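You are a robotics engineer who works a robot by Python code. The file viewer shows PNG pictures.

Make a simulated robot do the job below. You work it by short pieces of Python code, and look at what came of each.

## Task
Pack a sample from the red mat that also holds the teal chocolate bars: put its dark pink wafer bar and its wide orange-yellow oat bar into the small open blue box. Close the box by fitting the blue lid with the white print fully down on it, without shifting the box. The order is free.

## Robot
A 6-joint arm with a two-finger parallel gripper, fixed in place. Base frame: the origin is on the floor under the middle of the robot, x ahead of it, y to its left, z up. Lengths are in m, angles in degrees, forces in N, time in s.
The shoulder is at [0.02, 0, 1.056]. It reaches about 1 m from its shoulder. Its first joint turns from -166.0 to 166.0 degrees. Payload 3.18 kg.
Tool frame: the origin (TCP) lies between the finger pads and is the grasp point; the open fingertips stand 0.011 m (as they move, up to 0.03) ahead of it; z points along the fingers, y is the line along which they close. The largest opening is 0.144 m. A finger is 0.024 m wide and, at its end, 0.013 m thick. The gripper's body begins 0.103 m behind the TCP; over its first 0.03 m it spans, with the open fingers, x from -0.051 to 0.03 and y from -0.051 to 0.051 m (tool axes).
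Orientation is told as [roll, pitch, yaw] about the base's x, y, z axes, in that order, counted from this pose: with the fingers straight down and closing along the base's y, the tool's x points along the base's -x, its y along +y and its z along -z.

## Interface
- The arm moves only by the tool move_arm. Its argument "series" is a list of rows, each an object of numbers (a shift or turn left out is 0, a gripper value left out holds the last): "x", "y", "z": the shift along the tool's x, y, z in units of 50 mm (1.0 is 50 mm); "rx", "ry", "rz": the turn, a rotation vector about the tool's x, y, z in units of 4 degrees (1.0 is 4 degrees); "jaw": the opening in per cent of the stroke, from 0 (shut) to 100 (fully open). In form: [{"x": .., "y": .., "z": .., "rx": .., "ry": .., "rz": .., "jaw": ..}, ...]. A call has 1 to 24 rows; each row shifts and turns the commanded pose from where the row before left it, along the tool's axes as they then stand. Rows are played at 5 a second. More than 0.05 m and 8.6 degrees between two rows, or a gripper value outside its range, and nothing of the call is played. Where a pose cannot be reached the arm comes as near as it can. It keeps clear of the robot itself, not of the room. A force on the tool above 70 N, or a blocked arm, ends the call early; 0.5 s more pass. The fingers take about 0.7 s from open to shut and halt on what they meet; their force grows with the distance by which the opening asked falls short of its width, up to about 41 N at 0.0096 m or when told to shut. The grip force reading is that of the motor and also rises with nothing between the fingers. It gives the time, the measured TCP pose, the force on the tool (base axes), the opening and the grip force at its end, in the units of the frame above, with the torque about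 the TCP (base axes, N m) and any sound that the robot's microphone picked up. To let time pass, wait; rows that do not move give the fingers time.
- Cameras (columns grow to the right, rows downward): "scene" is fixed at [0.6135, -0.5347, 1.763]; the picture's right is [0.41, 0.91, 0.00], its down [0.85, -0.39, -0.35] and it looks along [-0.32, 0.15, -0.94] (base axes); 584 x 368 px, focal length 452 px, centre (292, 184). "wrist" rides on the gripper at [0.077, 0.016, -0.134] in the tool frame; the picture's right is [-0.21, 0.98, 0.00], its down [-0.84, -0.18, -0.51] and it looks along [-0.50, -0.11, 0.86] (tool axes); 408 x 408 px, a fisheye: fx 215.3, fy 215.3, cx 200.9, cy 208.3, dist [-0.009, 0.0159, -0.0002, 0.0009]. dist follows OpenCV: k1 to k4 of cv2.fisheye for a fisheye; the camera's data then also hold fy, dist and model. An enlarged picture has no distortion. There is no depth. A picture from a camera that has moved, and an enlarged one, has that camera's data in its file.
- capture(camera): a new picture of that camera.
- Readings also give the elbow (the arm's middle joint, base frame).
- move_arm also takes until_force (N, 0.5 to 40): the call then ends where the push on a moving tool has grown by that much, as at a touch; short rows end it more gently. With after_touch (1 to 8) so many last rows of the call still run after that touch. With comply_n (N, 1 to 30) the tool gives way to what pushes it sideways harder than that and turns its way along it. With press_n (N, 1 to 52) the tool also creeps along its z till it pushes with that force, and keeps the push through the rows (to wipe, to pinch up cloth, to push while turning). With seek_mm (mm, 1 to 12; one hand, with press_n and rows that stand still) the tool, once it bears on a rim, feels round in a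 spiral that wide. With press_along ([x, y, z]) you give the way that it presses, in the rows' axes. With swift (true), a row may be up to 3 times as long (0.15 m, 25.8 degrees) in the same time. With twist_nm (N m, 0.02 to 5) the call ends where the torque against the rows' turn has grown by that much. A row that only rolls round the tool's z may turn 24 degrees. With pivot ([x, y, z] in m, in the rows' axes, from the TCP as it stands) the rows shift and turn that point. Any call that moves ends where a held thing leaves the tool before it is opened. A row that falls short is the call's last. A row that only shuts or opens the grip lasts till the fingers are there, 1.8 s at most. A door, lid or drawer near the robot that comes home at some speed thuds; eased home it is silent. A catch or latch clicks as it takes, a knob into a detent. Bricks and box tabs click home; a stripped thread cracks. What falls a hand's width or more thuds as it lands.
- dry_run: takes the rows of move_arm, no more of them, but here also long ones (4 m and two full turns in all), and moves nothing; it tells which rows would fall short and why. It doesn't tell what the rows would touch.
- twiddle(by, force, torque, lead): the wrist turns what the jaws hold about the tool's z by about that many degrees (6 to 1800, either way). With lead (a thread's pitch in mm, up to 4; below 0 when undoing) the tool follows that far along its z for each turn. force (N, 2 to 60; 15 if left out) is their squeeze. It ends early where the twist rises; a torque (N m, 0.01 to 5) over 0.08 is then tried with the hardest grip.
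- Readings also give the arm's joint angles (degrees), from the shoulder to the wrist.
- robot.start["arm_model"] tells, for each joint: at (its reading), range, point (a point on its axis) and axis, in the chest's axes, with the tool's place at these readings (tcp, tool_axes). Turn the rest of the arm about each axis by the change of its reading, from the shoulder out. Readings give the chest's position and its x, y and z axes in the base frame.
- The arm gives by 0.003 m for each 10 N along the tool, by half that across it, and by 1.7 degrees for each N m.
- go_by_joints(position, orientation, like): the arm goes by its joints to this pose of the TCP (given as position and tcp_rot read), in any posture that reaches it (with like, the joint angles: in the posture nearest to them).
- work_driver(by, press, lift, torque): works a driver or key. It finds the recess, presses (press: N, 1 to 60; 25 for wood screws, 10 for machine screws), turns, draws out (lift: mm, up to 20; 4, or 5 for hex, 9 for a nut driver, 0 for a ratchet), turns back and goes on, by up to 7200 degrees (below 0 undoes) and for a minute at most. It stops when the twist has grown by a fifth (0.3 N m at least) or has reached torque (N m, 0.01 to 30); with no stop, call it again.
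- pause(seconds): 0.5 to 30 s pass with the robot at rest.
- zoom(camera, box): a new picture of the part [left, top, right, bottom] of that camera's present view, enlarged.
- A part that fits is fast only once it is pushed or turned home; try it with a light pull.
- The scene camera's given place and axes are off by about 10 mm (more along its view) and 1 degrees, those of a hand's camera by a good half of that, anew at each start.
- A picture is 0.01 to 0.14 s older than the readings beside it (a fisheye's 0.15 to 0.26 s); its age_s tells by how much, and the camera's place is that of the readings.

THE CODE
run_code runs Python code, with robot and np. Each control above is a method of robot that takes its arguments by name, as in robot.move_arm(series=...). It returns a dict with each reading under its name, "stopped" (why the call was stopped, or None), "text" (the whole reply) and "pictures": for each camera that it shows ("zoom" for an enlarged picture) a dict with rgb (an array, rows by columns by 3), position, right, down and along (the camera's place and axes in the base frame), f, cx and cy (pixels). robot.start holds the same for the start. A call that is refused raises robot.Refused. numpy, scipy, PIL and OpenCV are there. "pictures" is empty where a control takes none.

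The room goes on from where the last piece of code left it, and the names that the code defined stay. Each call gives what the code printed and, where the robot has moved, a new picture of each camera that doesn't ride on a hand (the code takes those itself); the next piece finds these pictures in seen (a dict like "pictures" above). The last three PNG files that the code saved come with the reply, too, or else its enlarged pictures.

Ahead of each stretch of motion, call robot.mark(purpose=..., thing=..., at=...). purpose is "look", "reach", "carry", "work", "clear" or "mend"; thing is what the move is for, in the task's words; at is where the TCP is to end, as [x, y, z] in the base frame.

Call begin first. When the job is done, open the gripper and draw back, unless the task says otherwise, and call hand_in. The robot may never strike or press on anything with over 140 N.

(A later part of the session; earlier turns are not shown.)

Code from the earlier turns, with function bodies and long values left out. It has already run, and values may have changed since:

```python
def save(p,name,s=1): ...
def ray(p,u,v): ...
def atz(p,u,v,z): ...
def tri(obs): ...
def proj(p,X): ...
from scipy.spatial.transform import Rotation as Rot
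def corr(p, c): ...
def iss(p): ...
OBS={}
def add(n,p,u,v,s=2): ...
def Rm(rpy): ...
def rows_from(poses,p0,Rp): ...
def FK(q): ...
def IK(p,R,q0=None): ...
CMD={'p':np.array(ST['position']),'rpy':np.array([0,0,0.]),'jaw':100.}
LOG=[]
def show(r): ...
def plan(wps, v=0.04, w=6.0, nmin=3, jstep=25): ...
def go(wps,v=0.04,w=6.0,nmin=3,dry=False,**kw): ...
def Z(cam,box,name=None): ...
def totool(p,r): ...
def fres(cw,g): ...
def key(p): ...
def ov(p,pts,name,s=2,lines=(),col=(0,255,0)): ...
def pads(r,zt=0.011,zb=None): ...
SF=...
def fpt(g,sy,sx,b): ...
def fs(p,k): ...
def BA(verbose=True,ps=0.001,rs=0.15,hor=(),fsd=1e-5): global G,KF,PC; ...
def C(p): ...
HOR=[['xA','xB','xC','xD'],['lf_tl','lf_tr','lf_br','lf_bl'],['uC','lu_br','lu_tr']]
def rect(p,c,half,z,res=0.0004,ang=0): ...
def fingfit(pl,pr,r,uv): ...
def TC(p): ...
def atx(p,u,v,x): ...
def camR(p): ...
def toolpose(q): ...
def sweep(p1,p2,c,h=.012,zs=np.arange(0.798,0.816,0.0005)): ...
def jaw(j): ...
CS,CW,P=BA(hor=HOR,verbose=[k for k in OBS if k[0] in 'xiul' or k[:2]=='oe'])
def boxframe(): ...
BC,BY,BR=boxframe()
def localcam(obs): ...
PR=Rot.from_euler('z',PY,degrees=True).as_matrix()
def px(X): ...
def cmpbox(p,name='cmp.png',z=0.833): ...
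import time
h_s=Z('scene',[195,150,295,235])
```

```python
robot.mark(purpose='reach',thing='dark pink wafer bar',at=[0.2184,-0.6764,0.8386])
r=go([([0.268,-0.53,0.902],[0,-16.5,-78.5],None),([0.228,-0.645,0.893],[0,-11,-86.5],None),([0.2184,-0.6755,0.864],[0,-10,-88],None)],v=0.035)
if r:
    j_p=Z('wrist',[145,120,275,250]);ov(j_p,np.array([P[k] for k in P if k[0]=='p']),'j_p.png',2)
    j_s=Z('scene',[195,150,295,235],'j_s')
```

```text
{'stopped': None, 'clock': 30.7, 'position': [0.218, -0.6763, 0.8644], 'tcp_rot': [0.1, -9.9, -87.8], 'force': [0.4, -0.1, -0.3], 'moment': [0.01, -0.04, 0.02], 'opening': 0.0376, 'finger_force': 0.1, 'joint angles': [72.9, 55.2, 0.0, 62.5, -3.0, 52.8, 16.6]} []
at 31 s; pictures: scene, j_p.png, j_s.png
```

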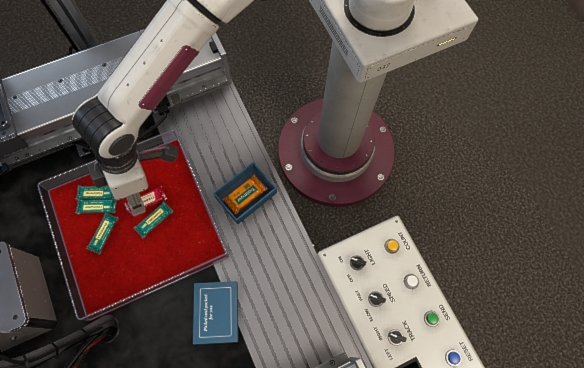

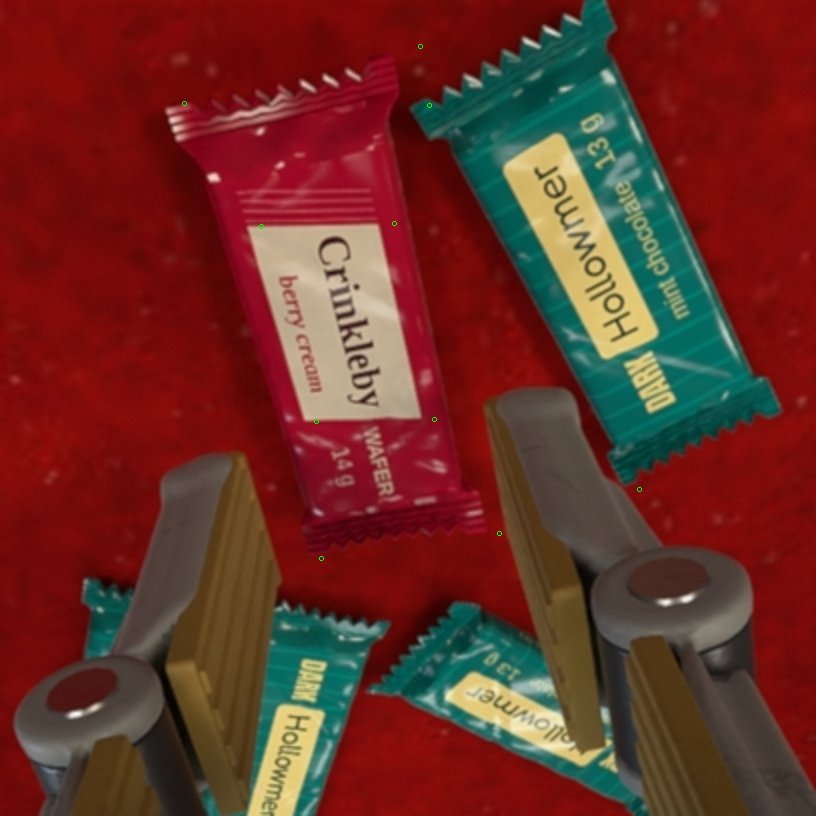

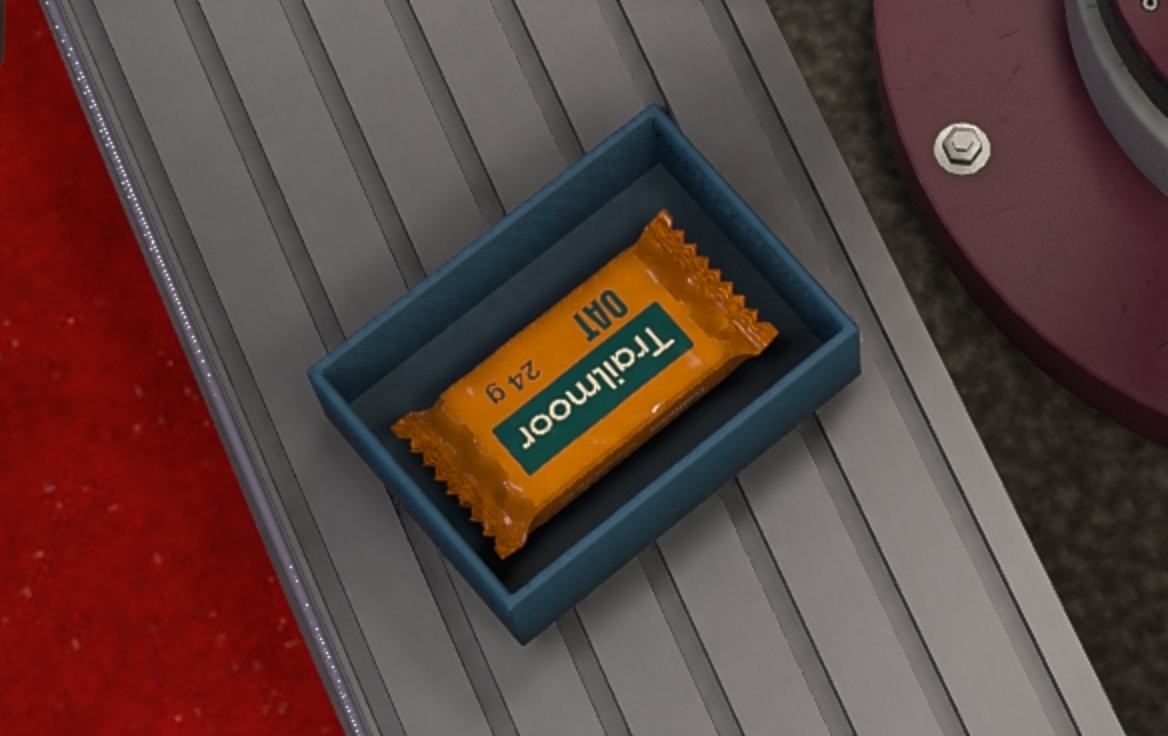

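```python
ob=dict(p1=(165,111),p2=(393,55),p3=(486,531),p4=(309,553),pl1=(247,226),pl2=(378,224),pl3=(422,417),pl4=(303,419),pt1=(410,108),pt2=(622,485))
for n,uv in ob.items(): add(n,j_p,*uv)
CS,CW,P=BA(hor=HOR,verbose=list(ob))
tp,tr_=toolpose(C(j_p));print(tp,tr_,CMD)
pc_=np.mean([P[k] for k in ('p1','p2','p3','p4')],0)
print('tip',(tp+Rm(tr_)@[0,0,0.03]-pc_)@PR)
for uv in [(215,200),(302,500),(398,180),(459,480)]: print((atz(C(j_p),uv[0]/2,uv[1]/2,0.8155)-pc_)@PR)
for uv in [(520,280),(570,370),(612,445)]: print('teal',(atz(C(j_p),uv[0]/2,uv[1]/2,0.813)-pc_)@PR)
```

```text
cost 82.68344508256457 254
scene [0.0123 0.0035 0.0244] [-0.516   1.1092  0.0659] sd [0.0013 0.0016 0.002 ] [0.1052 0.0842 0.0995]
wrist [-0.005  -0.003  -0.0162] [0.6301 0.0674 0.4859] sd [0.0004 0.0007 0.001 ] [0.11   0.1003 0.097 ] [-0.0014  0.2143  0.0538 -0.0011 -1.0009]
p1 [ 0.1983 -0.6223  0.8127] [0.9, 0.3, 0.2, 1.0, 1.1]
p2 [ 0.2324 -0.6203  0.8145] [1.2, 1.8, 0.5, 1.0, 1.1]
p4 [ 0.2024 -0.7099  0.8123] [0.9, 0.4, 0.6, 0.8]
pl1 [ 0.2061 -0.6409  0.8164] [0.8, 0.2, 0.6, 0.3]
pl2 [ 0.226  -0.6443  0.8166] [0.3, 0.4, 0.2, 0.1]
pl3 [ 0.2277 -0.6805  0.8168] [0.5, 0.6, 0.6, 0.6]
pl4 [ 0.2077 -0.6768  0.8166] [0.3, 0.3, 0.2, 0.3]
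p3 [ 0.2362 -0.7082  0.816 ] [0.5, 0.4, 0.2]
pt1 [ 0.2335 -0.6296  0.8114] [0.2, 0.3, 0.1]
pt2 [ 0.2628 -0.7071  0.8107] [0.7, 0.5, 0.4]
fing [ 0.012   0.0111 -0.0458  0.073   0.0119  0.0748] [ 0.3 -0.2 -0.3 -0.4 -0.2  0.6 -0.2  0.2  0.3  0.  -0.1  0.2 -0.3 -0.
 -0.9  0.8] [-0.3 -0.2  0.2 -0.8  0.6 -0.6  0.4  0.7  0.7  0.7] kf 1.6716978833917476e-08 -4.5329190478561224e-08
[ 0.2287 -0.5769  0.9831] [ 0.0016  0.0002 -0.0012] [-0.0483  0.0826  0.1042]
[ 0.2721 -0.3394  0.9842] [-0.0005  0.0001  0.0017] [ 0.0005 -0.0152  0.1385]
[ 0.3552 -0.352   1.0699] [-0.0008 -0.003  -0.0019] [ 0.0384  0.0977 -0.4517]
[ 0.3556 -0.4741  1.0418] [0.0004 0.0009 0.0003] [ 0.1014 -0.0974  0.0158]
[ 0.3593 -0.586   0.9726] [ 0.001  -0.0007  0.0002] [0.1019 0.0294 0.0786]
[ 0.3609 -0.0124  1.0888] [ 0.0006 -0.     -0.001 ] [-0.0483  0.0763  0.034 ]
[ 0.2186 -0.6758  0.8657] [  0.1095  -9.8584 -87.7843] {'p': array([ 0.2184, -0.6755,  0.864 ]), 'rpy': array([  0., -10., -88.]), 'jaw': np.float64(26.5)}
tip [0.0159 0.001  0.0223]
[-0.0295 -0.014   0.0016]
[ 0.0287 -0.0142  0.0016]
[-0.0263  0.0137  0.0016]
[0.0311 0.0143 0.0016]
teal [-0.0043  0.03   -0.0009]
teal [ 0.0145  0.0364 -0.0009]
teal [ 0.0319  0.0424 -0.0009]
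at 31 s; pictures: none, as the robot has not moved
```

```python
r=go([([0.2170,-0.6762,0.8375],None,None)],v=0.012,until_force=5)
if r and not r['stopped']:
    r=jaw(17.6);time.sleep(0.3)
k_p=Z('wrist',[135,130,275,260]);ov(k_p,np.array([P[k] for k in P if k[0]=='p']),'k_p.png',2)
```

```text
{'stopped': None, 'clock': 32.3, 'position': [0.2155, -0.6773, 0.8373], 'tcp_rot': [0.1, -10.0, -87.7], 'force': [0.2, 0.1, 0.2], 'moment': [0.0, 0.04, 0.0], 'opening': 0.0376, 'finger_force': 0.1, 'joint angles': [72.9, 57.0, 0.0, 63.7, -3.2, 49.7, 16.7]} []
{'stopped': None, 'clock': 32.8, 'position': [0.2155, -0.6773, 0.8372], 'tcp_rot': [0.1, -10.0, -87.7], 'force': [0.3, 1.1, -0.4], 'moment': [0.01, 0.01, 0.0], 'opening': 0.0292, 'finger_force': 11.8, 'joint angles': [72.9, 57.0, 0.0, 63.7, -3.2, 49.7, 16.8]} []
at 33 s; pictures: scene, k_p.png
```

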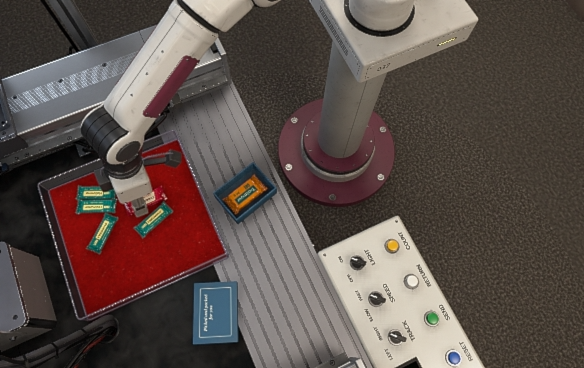

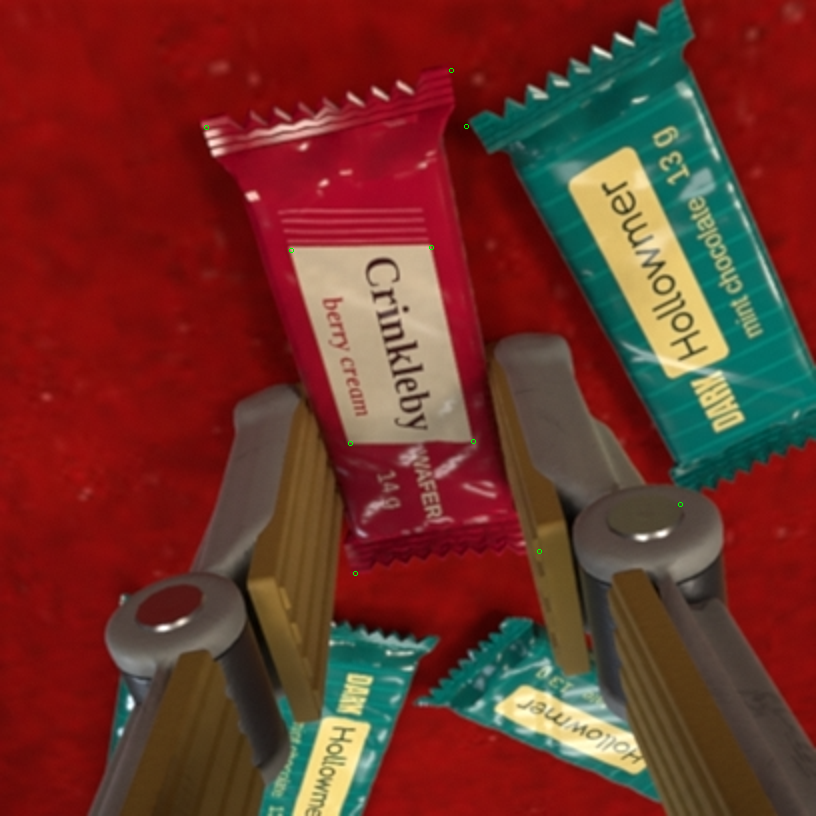

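```python
robot.mark(purpose='carry',thing='dark pink wafer bar',at=[0.2943,-0.4755,0.8495])
r=go([([0.219,-0.670,0.875],[0,-10,-88],None),([0.240,-0.61,0.905],[0,-10,-84],None),([0.280,-0.51,0.903],[0,-10,-76],None),([0.2943,-0.4755,0.880],[0,-10,-74.1],None)],v=0.033)
if r:
    l_box=Z('wrist',[115,70,285,250],'l_box');l_s=Z('scene',[195,150,295,235],'l_s')
```

```text
{'stopped': None, 'clock': 35.4, 'position': [0.294, -0.4731, 0.8794], 'tcp_rot': [0.1, -9.9, -74.1], 'force': [0.4, 0.5, -0.2], 'moment': [-0.02, 0.0, 0.02], 'opening': 0.0292, 'finger_force': 11.5, 'joint angles': [58.9, 33.4, 0.0, 104.1, -4.6, 33.1, 18.9]} []
at 35 s; pictures: scene, l_box.png, l_s.png
```

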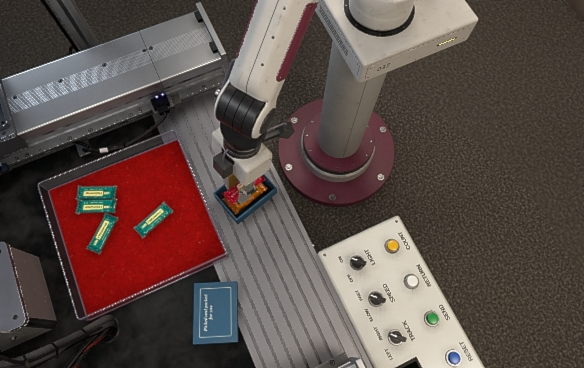

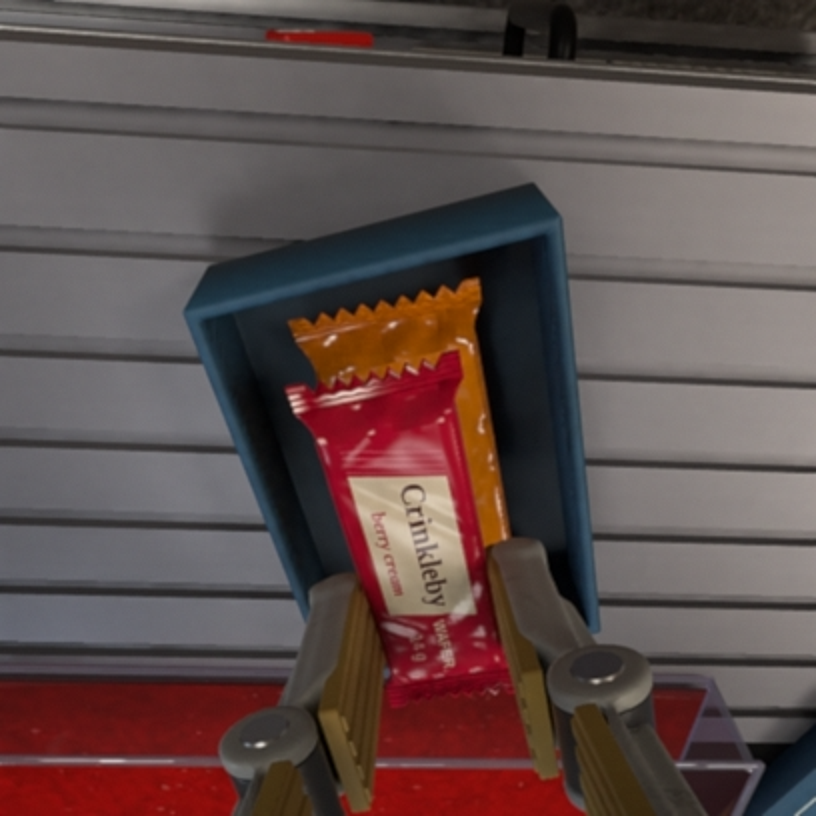

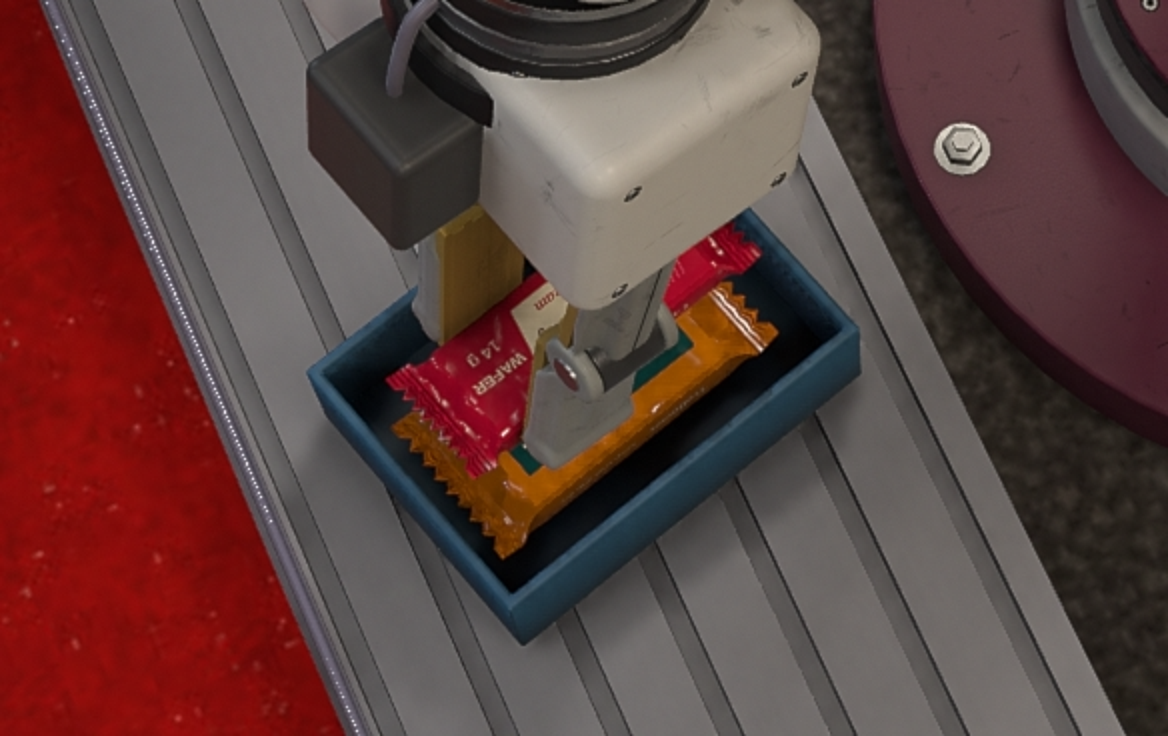

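```python
for n,a,b in [('p2',(763,254),(459,349)),('p4',(386,380),(391,708)),('pl4',(509,310),(389,614))]:
    x,e=tri([(C(l_s),a[0]/2,a[1]/2),(C(l_box),b[0]/2,b[1]/2)]);print(n,x,(x-BC)@BR,e)
tg=[0.2945,-0.4760,0.8497]
r=go([(tg,None,None)],v=0.011,until_force=3)
if r['position'][2]<0.853:
    CMD['p']=np.array(tg);CMD['rpy']=np.array([0,-10,-74.1])
    robot.mark(purpose='clear',thing='dark pink wafer bar',at=[0.2945,-0.476,0.885])
    r=jaw(25.0);time.sleep(0.3)
m_box=Z('wrist',[115,85,285,255],'m_box');m_s=Z('scene',[195,150,295,235]);cmpbox(m_s)
```

```text
p2 [ 0.2935 -0.4163  0.8542] [-0.0451  0.0162  0.0212] [0.0003, 0.0003]
p4 [ 0.2853 -0.5107  0.8541] [ 0.0434 -0.0178  0.0211] [0.0006, 0.0006]
pl4 [ 0.2828 -0.4774  0.8577] [ 0.0107 -0.011   0.0246] [0.0002, 0.0002]
{'stopped': None, 'clock': 37.2, 'position': [0.2931, -0.4755, 0.8497], 'tcp_rot': [0.1, -9.7, -74.2], 'force': [-0.5, -0.4, -0.5], 'moment': [-0.04, -0.01, 0.0], 'opening': 0.0292, 'finger_force': 11.7, 'joint angles': [58.9, 36.4, 0.0, 104.8, -4.9, 29.5, 19.3]} []
{'stopped': None, 'clock': 38.0, 'position': [0.2932, -0.4753, 0.8496], 'tcp_rot': [-0.3, -10.1, -74.1], 'force': [-0.3, -0.5, -0.2], 'moment': [0.04, -0.01, -0.02], 'opening': 0.0355, 'finger_force': 0.0, 'joint angles': [58.7, 36.3, 0.0, 105.2, -5.9, 29.0, 20.4]} []
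at 38 s; pictures: scene, m_box.png, cmp.png
```

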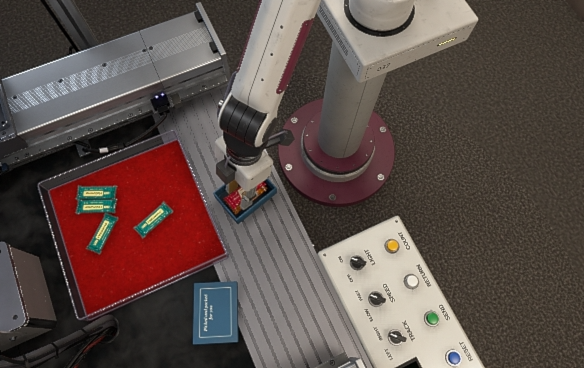

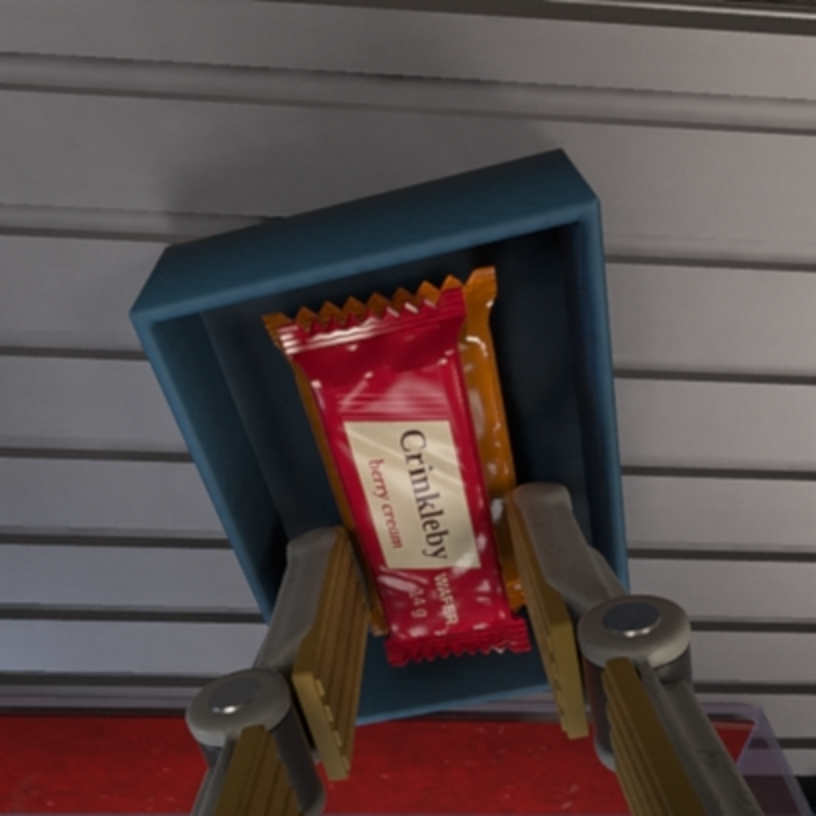

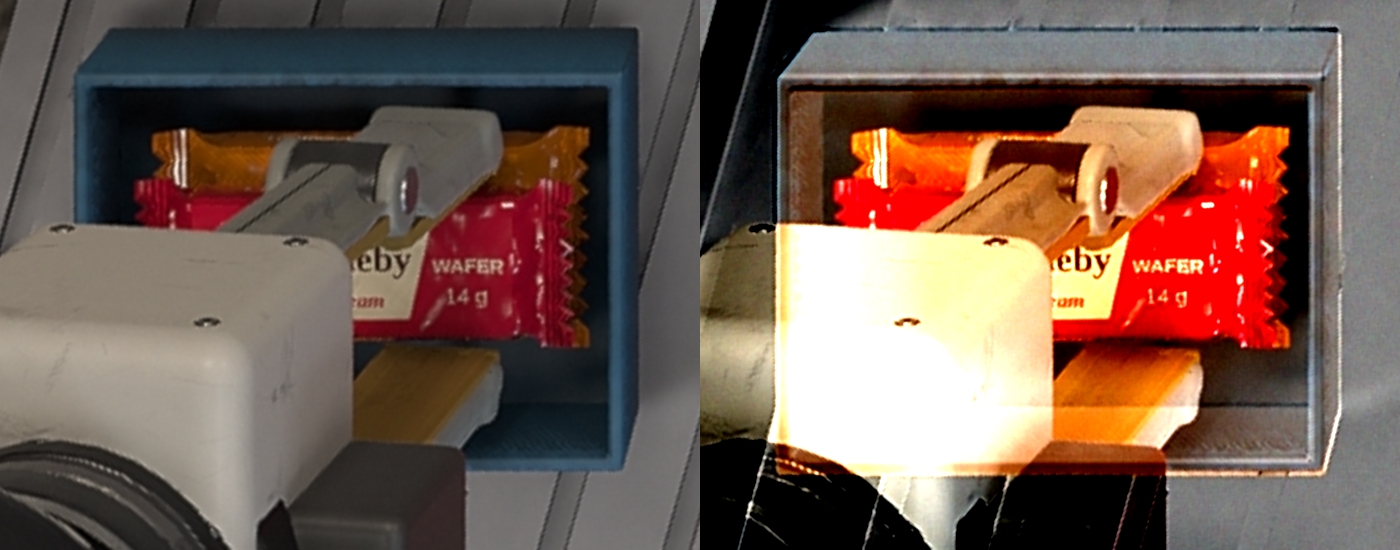

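```python
LC=np.mean([P[k] for k in ('l_tl','l_tr','l_br','l_bl')],0);u=P['lf_bl']-P['lf_tl']+P['lf_br']-P['lf_tr'];LY=np.degrees(np.arctan2(u[1],u[0]));LR=Rot.from_euler('z',LY,degrees=True).as_matrix();print(LC,LY)
for k in P:
    if k[0]=='l': print(k,(P[k]-LC)@LR)
g=LC+LR@[-0.0055,0,0]+[0.0006,0,0];g[2]=0.832;print(g)
robot.mark(purpose='reach',thing='blue lid with the white print',at=[round(float(a),4) for a in g])
r=go([([0.2945,-0.4755,0.872],[0,-10,-74.1],25),([0.305,-0.483,0.895],[0,-10.5,-72],26),([0.40,-0.548,0.912],[0,-14.5,-47],60),([0.470,-0.598,0.893],[0,-18,-26],76),([g[0]-0.002,g[1]+0.0008,0.864],[0,-18,LY],76)],v=0.033)
if r:
    w5=robot.capture(camera='wrist')['pictures']['wrist']
    n_lid=Z('wrist',[120,110,285,245]);ov(n_lid,np.array([P[k] for k in P if k[0]=='l']),'n_lid.png',2)
    n_s=Z('scene',[205,157,285,228],'n_s')
```

```text
[ 0.4938 -0.6135  0.8145] -21.7978688298069
lf_br [0.0456 0.0307 0.0004]
l_br [ 0.0577  0.0426 -0.0002]
l_tl [-0.0577 -0.0426  0.    ]
l_tr [-0.0575  0.0427  0.    ]
l_bl [ 0.0576 -0.0426  0.0002]
lf_tl [-0.0457 -0.0304  0.0004]
lf_tr [-0.0458  0.0306  0.0006]
lf_bl [ 0.0455 -0.0305  0.0004]
lu_br [ 0.0573  0.0427 -0.0154]
lu_tr [-0.0576  0.0429 -0.015 ]
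lu_tl [-0.0573 -0.043  -0.0159]
[ 0.4893 -0.6114  0.832 ]
{'stopped': None, 'clock': 41.5, 'position': [0.4866, -0.6116, 0.8632], 'tcp_rot': [-0.3, -18.2, -21.8], 'force': [-0.3, -0.1, 0.1], 'moment': [0.0, -0.03, 0.0], 'opening': 0.1081, 'finger_force': 0.0, 'joint angles': [56.0, 63.5, 0.0, 46.8, 12.0, 54.9, -39.9]} []
at 42 s; pictures: scene, n_lid.png, n_s.png
```

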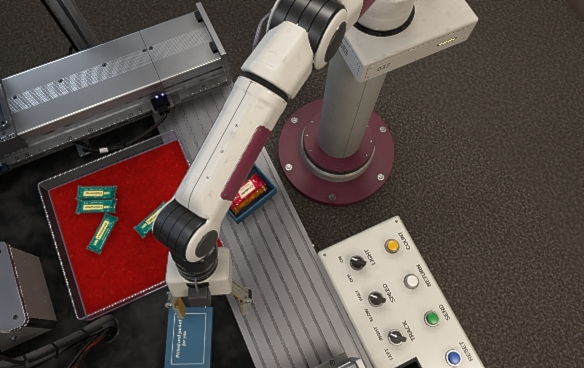

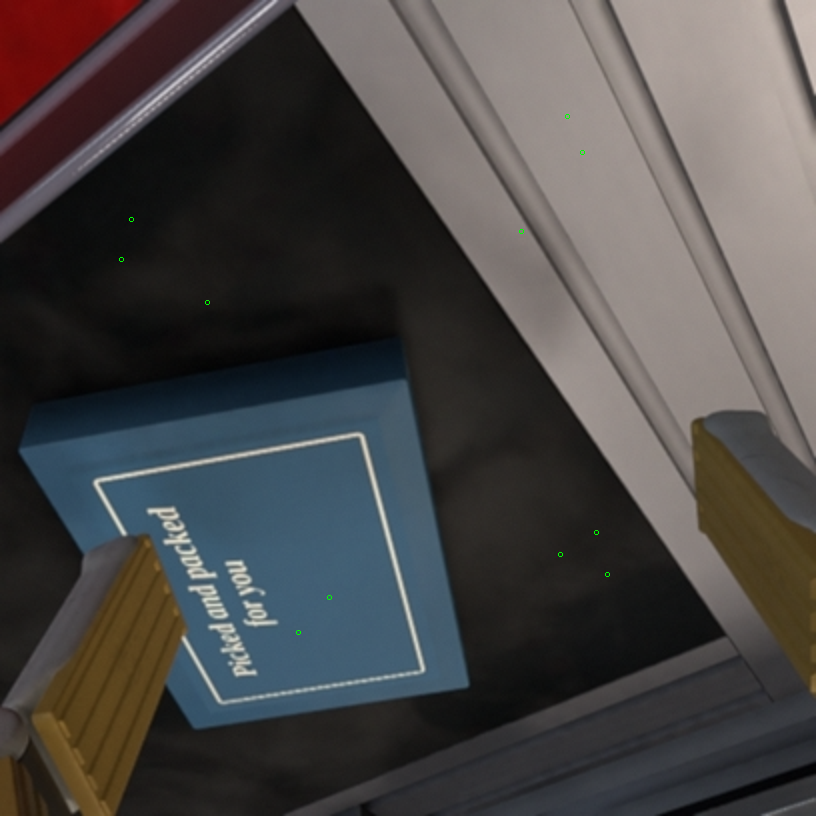

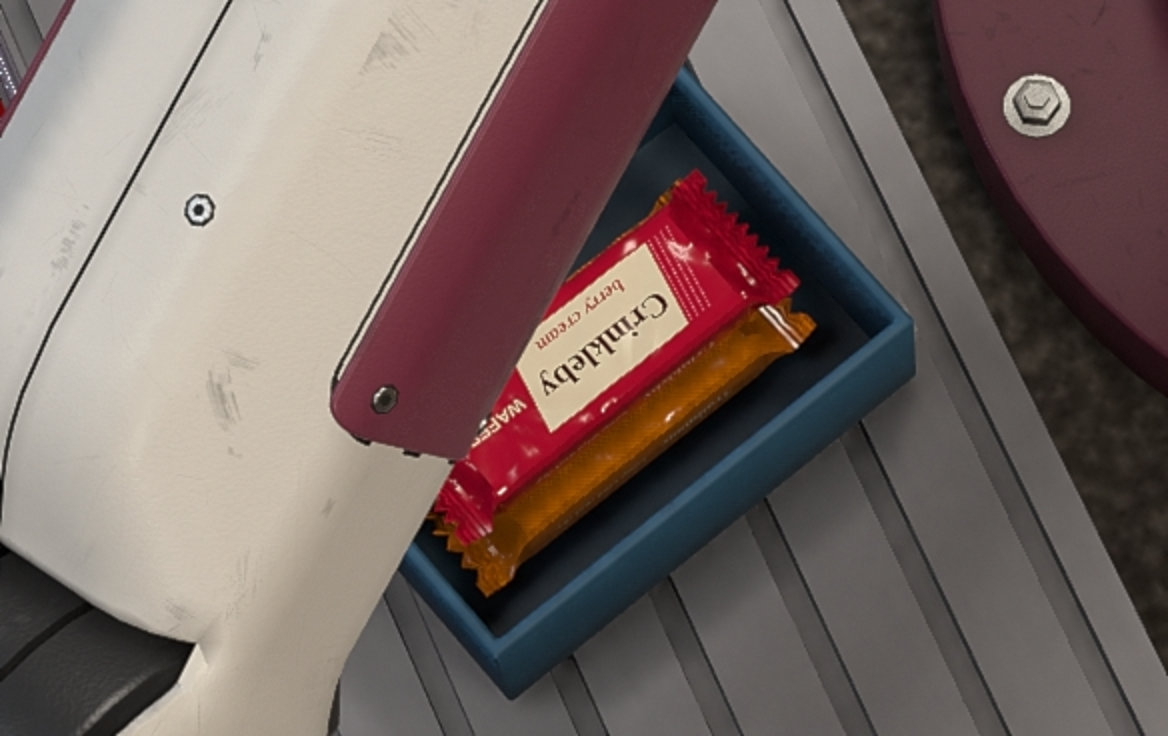

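```python
print(LOG[-1]['text'])
n_lid=Z('wrist',[108,168,225,268],'n_lid');n_s=Z('scene',[145,285,245,368],'n_s');w5=robot.capture(camera='wrist')['pictures']['wrist'];save(w5,'w5.png',2)
```

```text
clock: 41.5
position: [0.4866, -0.6116, 0.8632]
tcp_rot: [-0.3, -18.2, -21.8]
force: [-0.3, -0.1, 0.1]
moment: [0.0, -0.03, 0.0]
opening: 0.1081
finger_force: 0.0
joint angles: [56.0, 63.5, 0.0, 46.8, 12.0, 54.9, -39.9]
elbow: [0.2261, -0.3019, 1.1973]
joints allow a turn about the tool's z of: [210.0, -130.0]
chest position: [0.0, -0.0008, 1.0565]
chest axes: [[1.0, 0.0, 0.0], [0.0, 1.0, 0.0], [0.0, 0.0, 1.0]]
at 42 s; pictures: n_lid.png, n_s.png, w5.png
```

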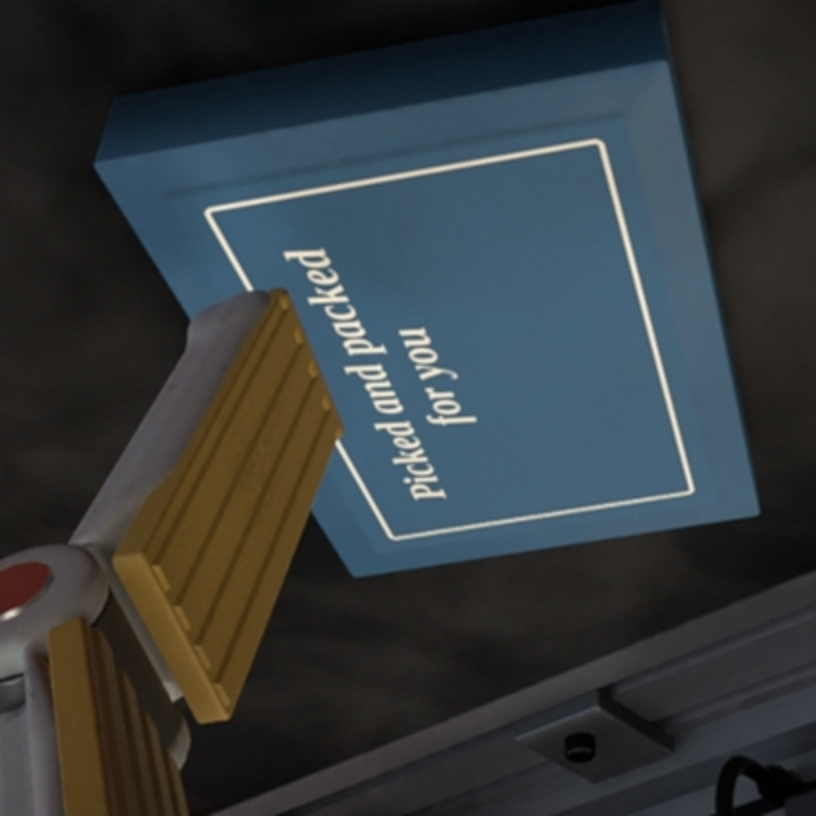

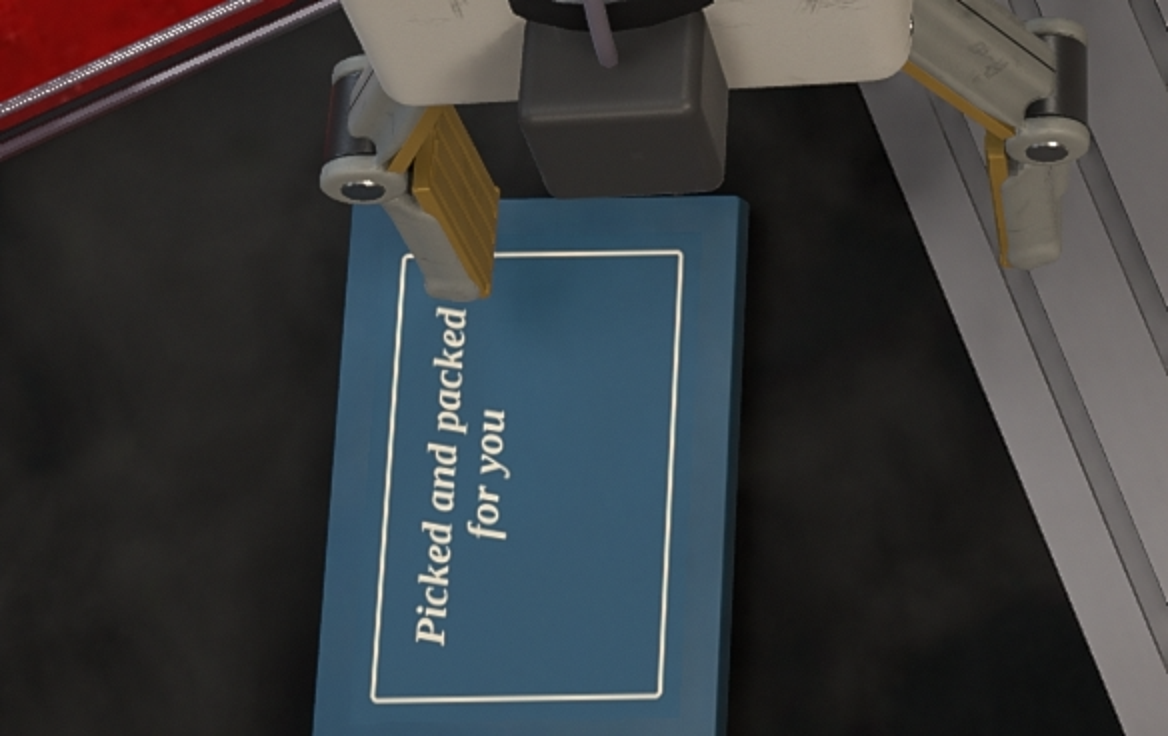

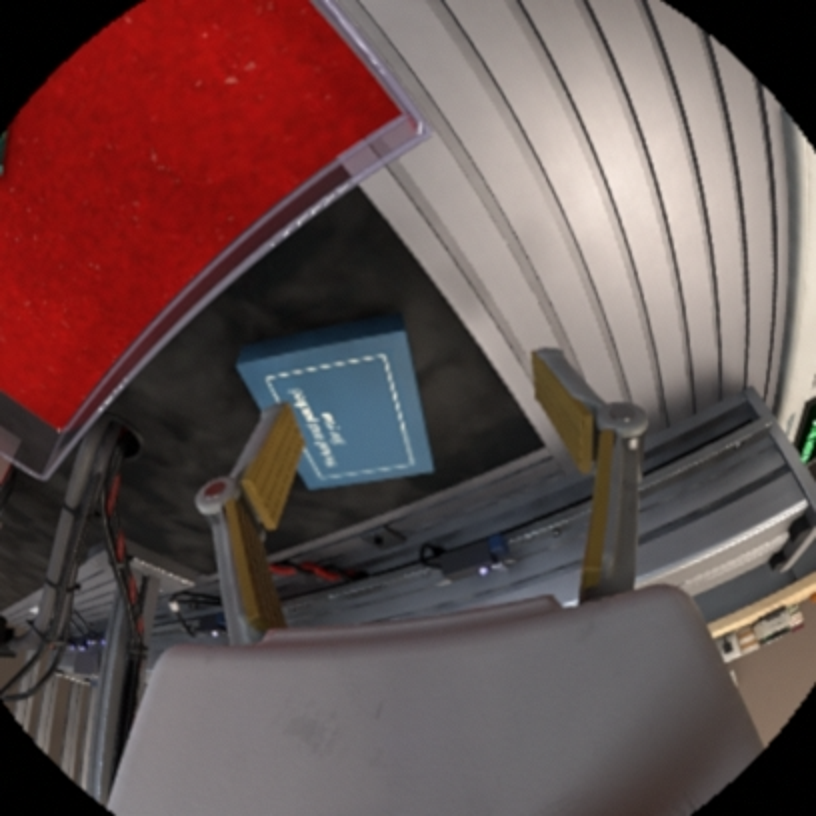

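```python
for n,a,b in [('mf_tl',(405,256),(207,212)),('mf_tr',(682,252),(601,141)),('mf_br',(659,696),(692,491)),('mf_bl',(372,700),(393,538)),('m_tr',(739,196),(667,60))]: add(n,n_s,*a);add(n,n_lid,*b)
SF_=list(SF)
CS,CW,P=BA(hor=HOR+[['mf_tl','mf_tr','mf_br','mf_bl','lf_tr']],verbose=[k for k in OBS if k[0] in 'mx'])
LC=np.mean([P[k] for k in ('mf_tl','mf_tr','mf_br','mf_bl')],0);u=P['mf_bl']-P['mf_tl']+P['mf_br']-P['mf_tr'];LY=np.degrees(np.arctan2(u[1],u[0]));LR=Rot.from_euler('z',LY,degrees=True).as_matrix();print(LC,LY)
tp,tr_=toolpose(C(n_lid));print(tp,tr_,CMD)
print('pad check',proj(C(n_s),np.array([[-.012,-.0547,.0228],[-.012,.0547,.0228]])@Rm(tr_).T+tp)*2)
for t in (20,22,24,26,28,30):
    g=LC+LR@[0.003-0.027*np.sin(np.radians(t)),0,0];g[2]=0.832
    print(t,g,*IK(g,Rm([0,-t,LY]),[60,50,0,70,0,40,0]),*IK(g+[-0.006,0.008,0.03],Rm([0,-t,LY]),[60,50,0,70,0,40,0]),*IK(np.array([0.288,-0.455,0.853]),Rm([0,-t,-74]),[57,33,0,117,-30,12,45]))
q1=Z('wrist',[200,255,300,310],'q1');q2=Z('wrist',[320,180,408,300],'q2')
```

```text
cost 126.99424736907937 264
scene [0.0119 0.0052 0.029 ] [-0.3613  1.14   -0.0636] sd [0.0013 0.0015 0.0019] [0.1015 0.0833 0.0938]
wrist [-0.0054 -0.0024 -0.0156] [0.7357 0.1151 0.3823] sd [0.0003 0.0007 0.001 ] [0.1049 0.098  0.0939] [-0.0022  0.2131  0.061  -0.0018 -0.9115]
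xA [ 0.2673 -0.5264  0.833 ] [0.9, 0.7, 0.5]
xB [ 0.2367 -0.4219  0.8337] [0.7, 0.4, 0.9, 0.7]
xC [ 0.3124 -0.4     0.8336] [1.8, 0.8, 0.1, 0.7]
xD [ 0.3426 -0.5048  0.8329] [1.1, 0.7, 1.6]
mf_tl [ 0.4625 -0.6847  0.8153] [2.0, 1.4]
mf_tr [ 0.4874 -0.6287  0.8149] [1.1, 0.9]
mf_br [ 0.5705 -0.6658  0.8154] [1.0, 1.0]
mf_bl [ 0.5457 -0.7213  0.8157] [0.5, 0.6]
m_tr [ 0.4815 -0.6129  0.8138] [1.7, 1.1]
fing [ 0.0119  0.0105 -0.0462  0.0726  0.0117  0.0743] [ 0.7 -0.2 -0.2 -0.5  0.2  1.   0.1  0.4  0.9 -0.   0.1 -0.   0.2  0.4
 -0.4  0.9] [-0.5  0.2 -0.1 -0.2  0.5 -0.3  0.   1.4  0.3  1.2] kf 1.871625399279107e-08 -4.605416382366281e-08
[ 0.2287 -0.5769  0.9831] [ 0.0019 -0.001  -0.0017] [0.045  0.1101 0.1061]
[ 0.2721 -0.3394  0.9842] [-0.0005 -0.0001  0.0012] [ 0.0203 -0.0153  0.1261]
[ 0.3552 -0.352   1.0699] [-0.0009 -0.0035 -0.0022] [ 0.0871  0.0598 -0.4728]
[ 0.3556 -0.4741  1.0418] [ 0.0004 -0.     -0.0003] [ 0.1548 -0.123  -0.0154]
[ 0.3593 -0.586   0.9726] [ 0.0007 -0.0019 -0.0009] [0.1698 0.0025 0.0211]
[ 0.3609 -0.0124  1.0888] [-0.0003 -0.0006 -0.0014] [0.0052 0.0628 0.1058]
[ 0.3871 -0.5515  0.9673] [-0.0043  0.0039  0.0038] [-0.2996 -0.2968  0.001 ]
[ 0.5165 -0.6751  0.8153] -23.91398444985997
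[ 0.4895 -0.6172  0.865 ] [ -0.6672 -18.3178 -21.898 ] {'p': array([ 0.4873, -0.6106,  0.864 ]), 'rpy': array([  0.    , -18.    , -21.7979]), 'jaw': np.float64(76.0)}
pad check [[449.5374 328.6356]
 [970.7137 304.2142]]
20 [ 0.5108 -0.6726  0.832 ] [ 57.3  82.7  -0.   12.   11.7  66.8 -36. ] 1.2658 [ 57.3  80.3  -0.   12.   11.5  70.  -35.6] 0.4528 [ 56.5  31.1   0.  118.4 -27.8  12.8  43.7] 0.0
22 [ 0.51   -0.6722  0.832 ] [ 57.7  82.9   0.   12.   13.1  65.9 -37. ] 0.4814 [ 57.8  80.4   0.   12.   12.9  69.  -36.4] 0.0559 [ 56.1  30.8  -0.  120.1 -39.4  10.4  55.6] 0.0
24 [ 0.5092 -0.6719  0.832 ] [ 58.1  83.1   0.   12.   14.6  64.9 -38. ] 0.0721 [ 58.2  75.4  -0.   23.5  15.1  61.8 -39.1] 0.0 [ 55.8  30.5   0.  121.7 -56.7   8.8  73.2] 0.0
26 [ 0.5084 -0.6715  0.832 ] [ 58.5  78.7   0.   22.   17.   58.5 -40.8] 0.0 [ 58.6  71.5  -0.   32.4  17.6  55.5 -42.1] 0.0 [ 55.4  30.4  -0.  123.3 -79.4   8.2  96.1] 0.0
28 [ 0.5077 -0.6712  0.832 ] [ 58.9  74.7  -0.   31.3  20.   52.1 -44.3] 0.0 [ 59.   69.1   0.   38.4  20.4  50.9 -45. ] 0.0 [  55.    30.3    0.   124.9 -101.7    9.   118.7] 0.0
30 [ 0.5069 -0.6709  0.832 ] [ 59.3  72.3  -0.   37.3  23.1  47.6 -47.7] 0.0 [ 59.4  67.2   0.   43.2  23.4  46.9 -48.2] 0.0 [  54.7   30.3    0.   126.4 -118.5   10.9  135.8] 0.0
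at 42 s; pictures: q1.png, q2.png
```

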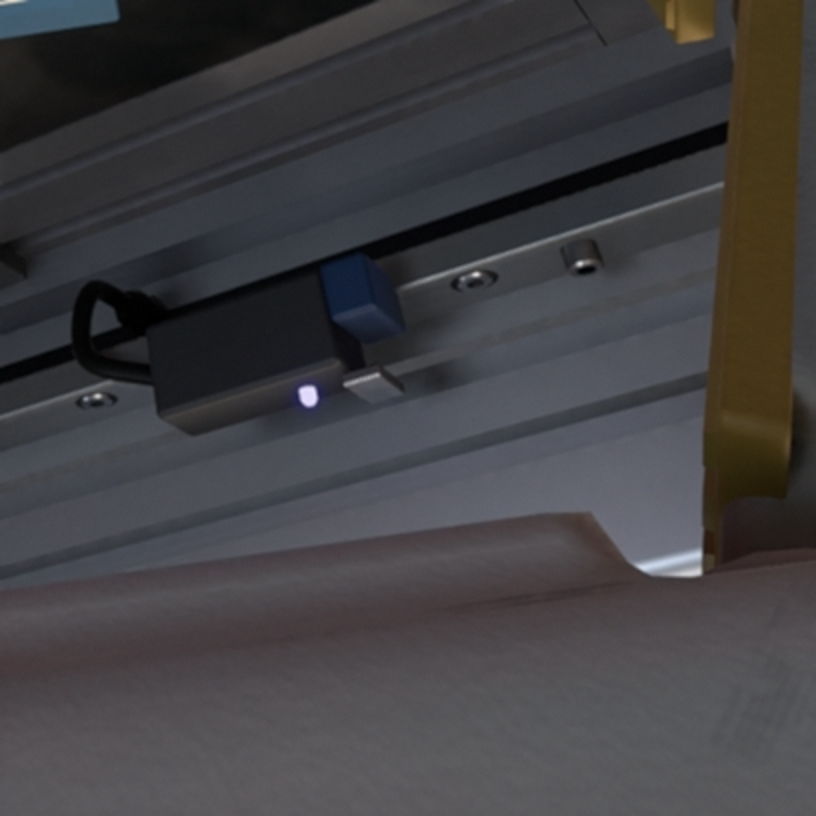

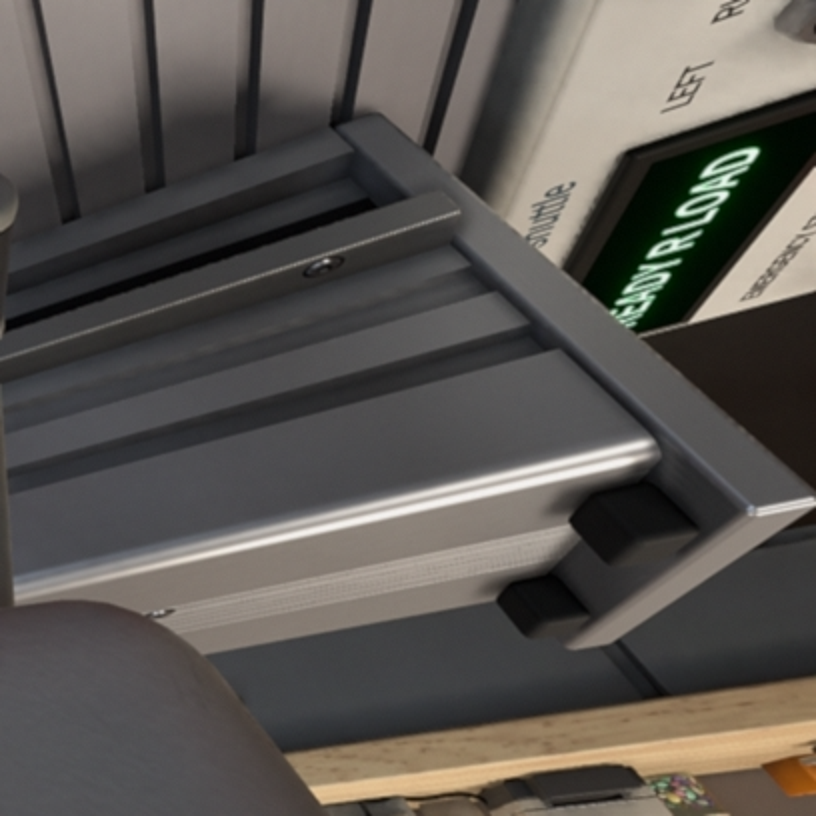

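```python
M={k:OBS.pop(k) for k in list(OBS) if k[0]=='m'}
CS,CW,P=BA(hor=HOR,verbose=[])
for k,o in M.items(): print(k,tri([(C(p),u,v) for p,u,v in o]),[atz(C(p),u,v,0.815) for p,u,v in o])
n_lid2=Z('wrist',[108,168,225,268],'n_lid2');n_s2=Z('scene',[145,285,245,368],'n_s2')
print(n_lid['age_s'],n_s['age_s'],n_lid2['position'],n_lid['position'])
tp,tr_=toolpose(C(n_lid));print(tp,tr_)
print('pad check',proj(C(n_s),np.array([[-.012,-.0547,.0228],[-.012,.0547,.0228]])@Rm(tr_).T+tp)*2)
```

```text
cost 82.68344508256457 254
scene [0.0123 0.0035 0.0244] [-0.516   1.1092  0.0659] sd [0.0013 0.0016 0.002 ] [0.1052 0.0842 0.0995]
wrist [-0.005  -0.003  -0.0162] [0.6301 0.0674 0.4859] sd [0.0004 0.0007 0.001 ] [0.11   0.1003 0.097 ] [-0.0014  0.2143  0.0538 -0.0011 -1.0009]
fing [ 0.012   0.0111 -0.0458  0.073   0.0119  0.0748] [ 0.3 -0.2 -0.3 -0.4 -0.2  0.6 -0.2  0.2  0.3  0.  -0.1  0.2 -0.3 -0.
 -0.9  0.8] [-0.3 -0.2  0.2 -0.8  0.6 -0.6  0.4  0.7  0.7  0.7] kf 1.6716978833917476e-08 -4.5329190478561224e-08
[ 0.2287 -0.5769  0.9831] [ 0.0016  0.0002 -0.0012] [-0.0483  0.0826  0.1042]
[ 0.2721 -0.3394  0.9842] [-0.0005  0.0001  0.0017] [ 0.0005 -0.0152  0.1385]
[ 0.3552 -0.352   1.0699] [-0.0008 -0.003  -0.0019] [ 0.0384  0.0977 -0.4517]
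[ 0.3556 -0.4741  1.0418] [0.0004 0.0009 0.0003] [ 0.1014 -0.0974  0.0158]
[ 0.3593 -0.586   0.9726] [ 0.001  -0.0007  0.0002] [0.1019 0.0294 0.0786]
[ 0.3609 -0.0124  1.0888] [ 0.0006 -0.     -0.001 ] [-0.0483  0.0763  0.034 ]
mf_tl (array([ 0.4638, -0.6865,  0.8049]), [0.0026, 0.0026]) [array([ 0.4637, -0.6867,  0.815 ]), array([ 0.4597, -0.676 ,  0.815 ])]
mf_tr (array([ 0.4891, -0.6279,  0.8066]), [0.0045, 0.0045]) [array([ 0.4885, -0.6311,  0.815 ]), array([ 0.4843, -0.6197,  0.815 ])]
mf_br (array([ 0.5734, -0.665 ,  0.8096]), [0.0047, 0.0047]) [array([ 0.5718, -0.6686,  0.815 ]), array([ 0.5676, -0.6566,  0.815 ])]
mf_bl (array([ 0.5485, -0.7225,  0.8088]), [0.0036, 0.0036]) [array([ 0.5468, -0.7242,  0.815 ]), array([ 0.543 , -0.7125,  0.815 ])]
m_tr (array([ 0.4828, -0.6115,  0.8061]), [0.0048, 0.0048]) [array([ 0.4826, -0.6152,  0.815 ]), array([ 0.4779, -0.6037,  0.815 ])]
0.201 0.043 [ 0.3871 -0.5515  0.9673] [ 0.3871 -0.5515  0.9673]
[ 0.4874 -0.6095  0.8643] [ -0.4027 -18.0783 -21.7412]
pad check [[ 491.0271  295.3391]
 [1006.6965  267.8373]]
at 42 s; pictures: n_lid2.png, n_s2.png
```

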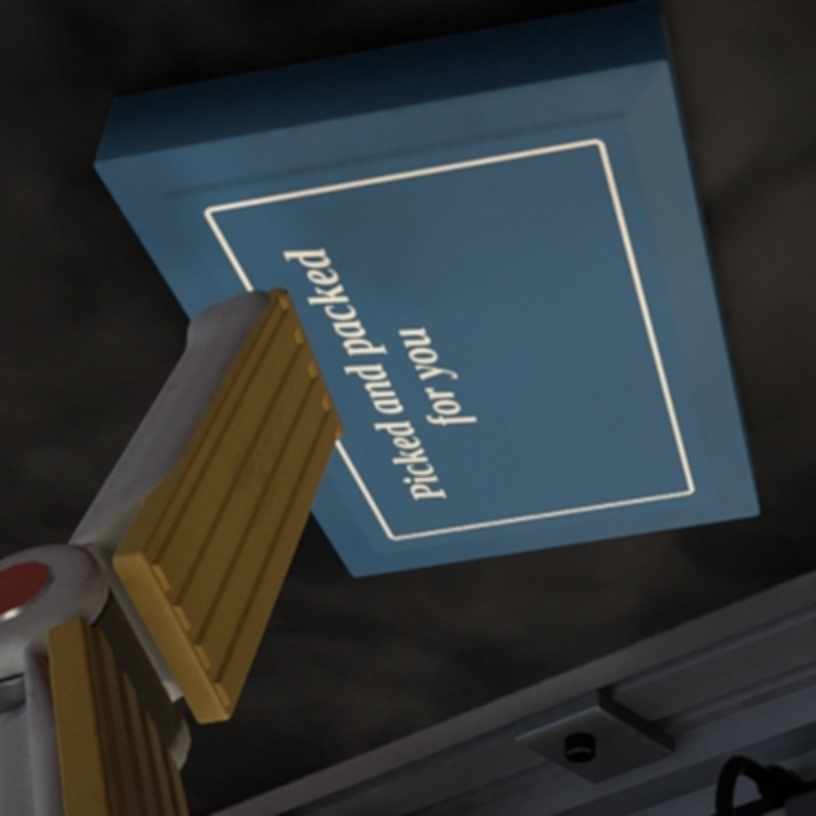

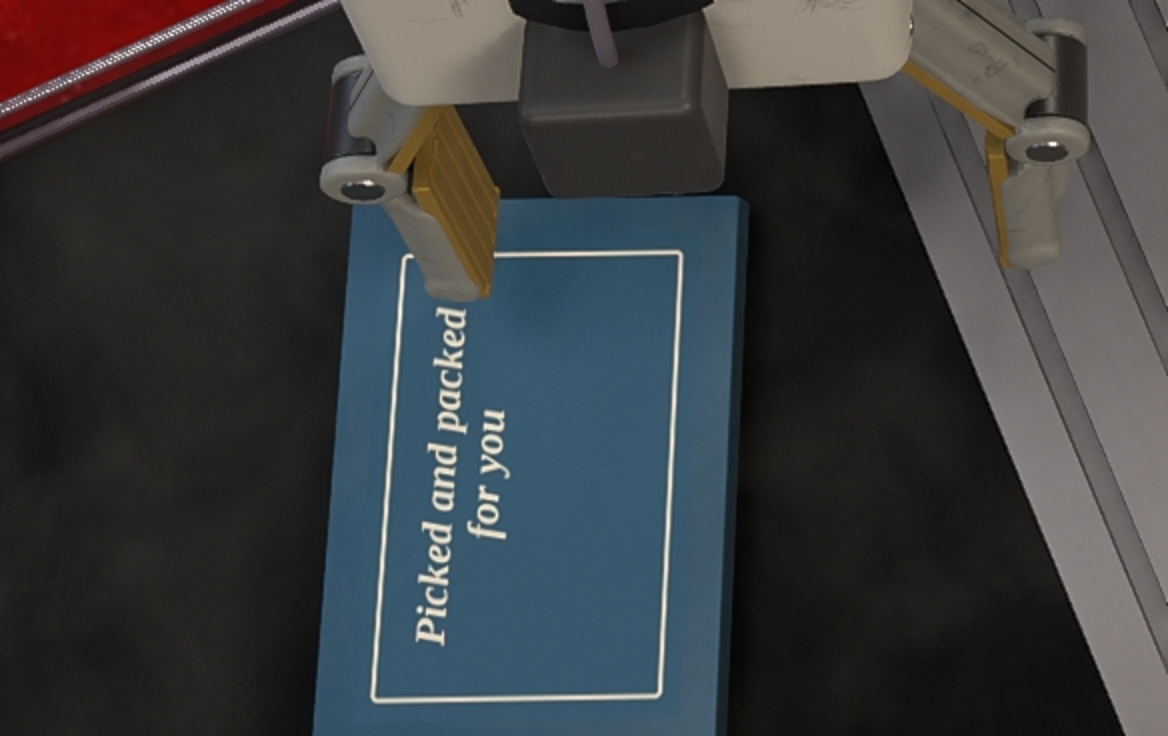

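```python
r=robot.pause(seconds=1.0);show(r)
n_lid=Z('wrist',[100,168,225,275],'n_lid');n_s=Z('scene',[135,285,240,368],'n_s');s1=robot.capture(camera='scene')['pictures']['scene'];save(s1,'s1.png',2)
```

```text
{'stopped': None, 'clock': 42.5, 'position': [0.4865, -0.6116, 0.8633], 'tcp_rot': [-0.3, -18.2, -21.8], 'force': [0.1, -0.6, 0.1], 'moment': [0.04, -0.04, -0.02], 'opening': 0.1081, 'finger_force': 0.0, 'joint angles': [56.0, 63.5, 0.0, 46.9, 12.0, 54.9, -39.9]} []
at 43 s; pictures: scene, n_lid.png, n_s.png, s1.png
```

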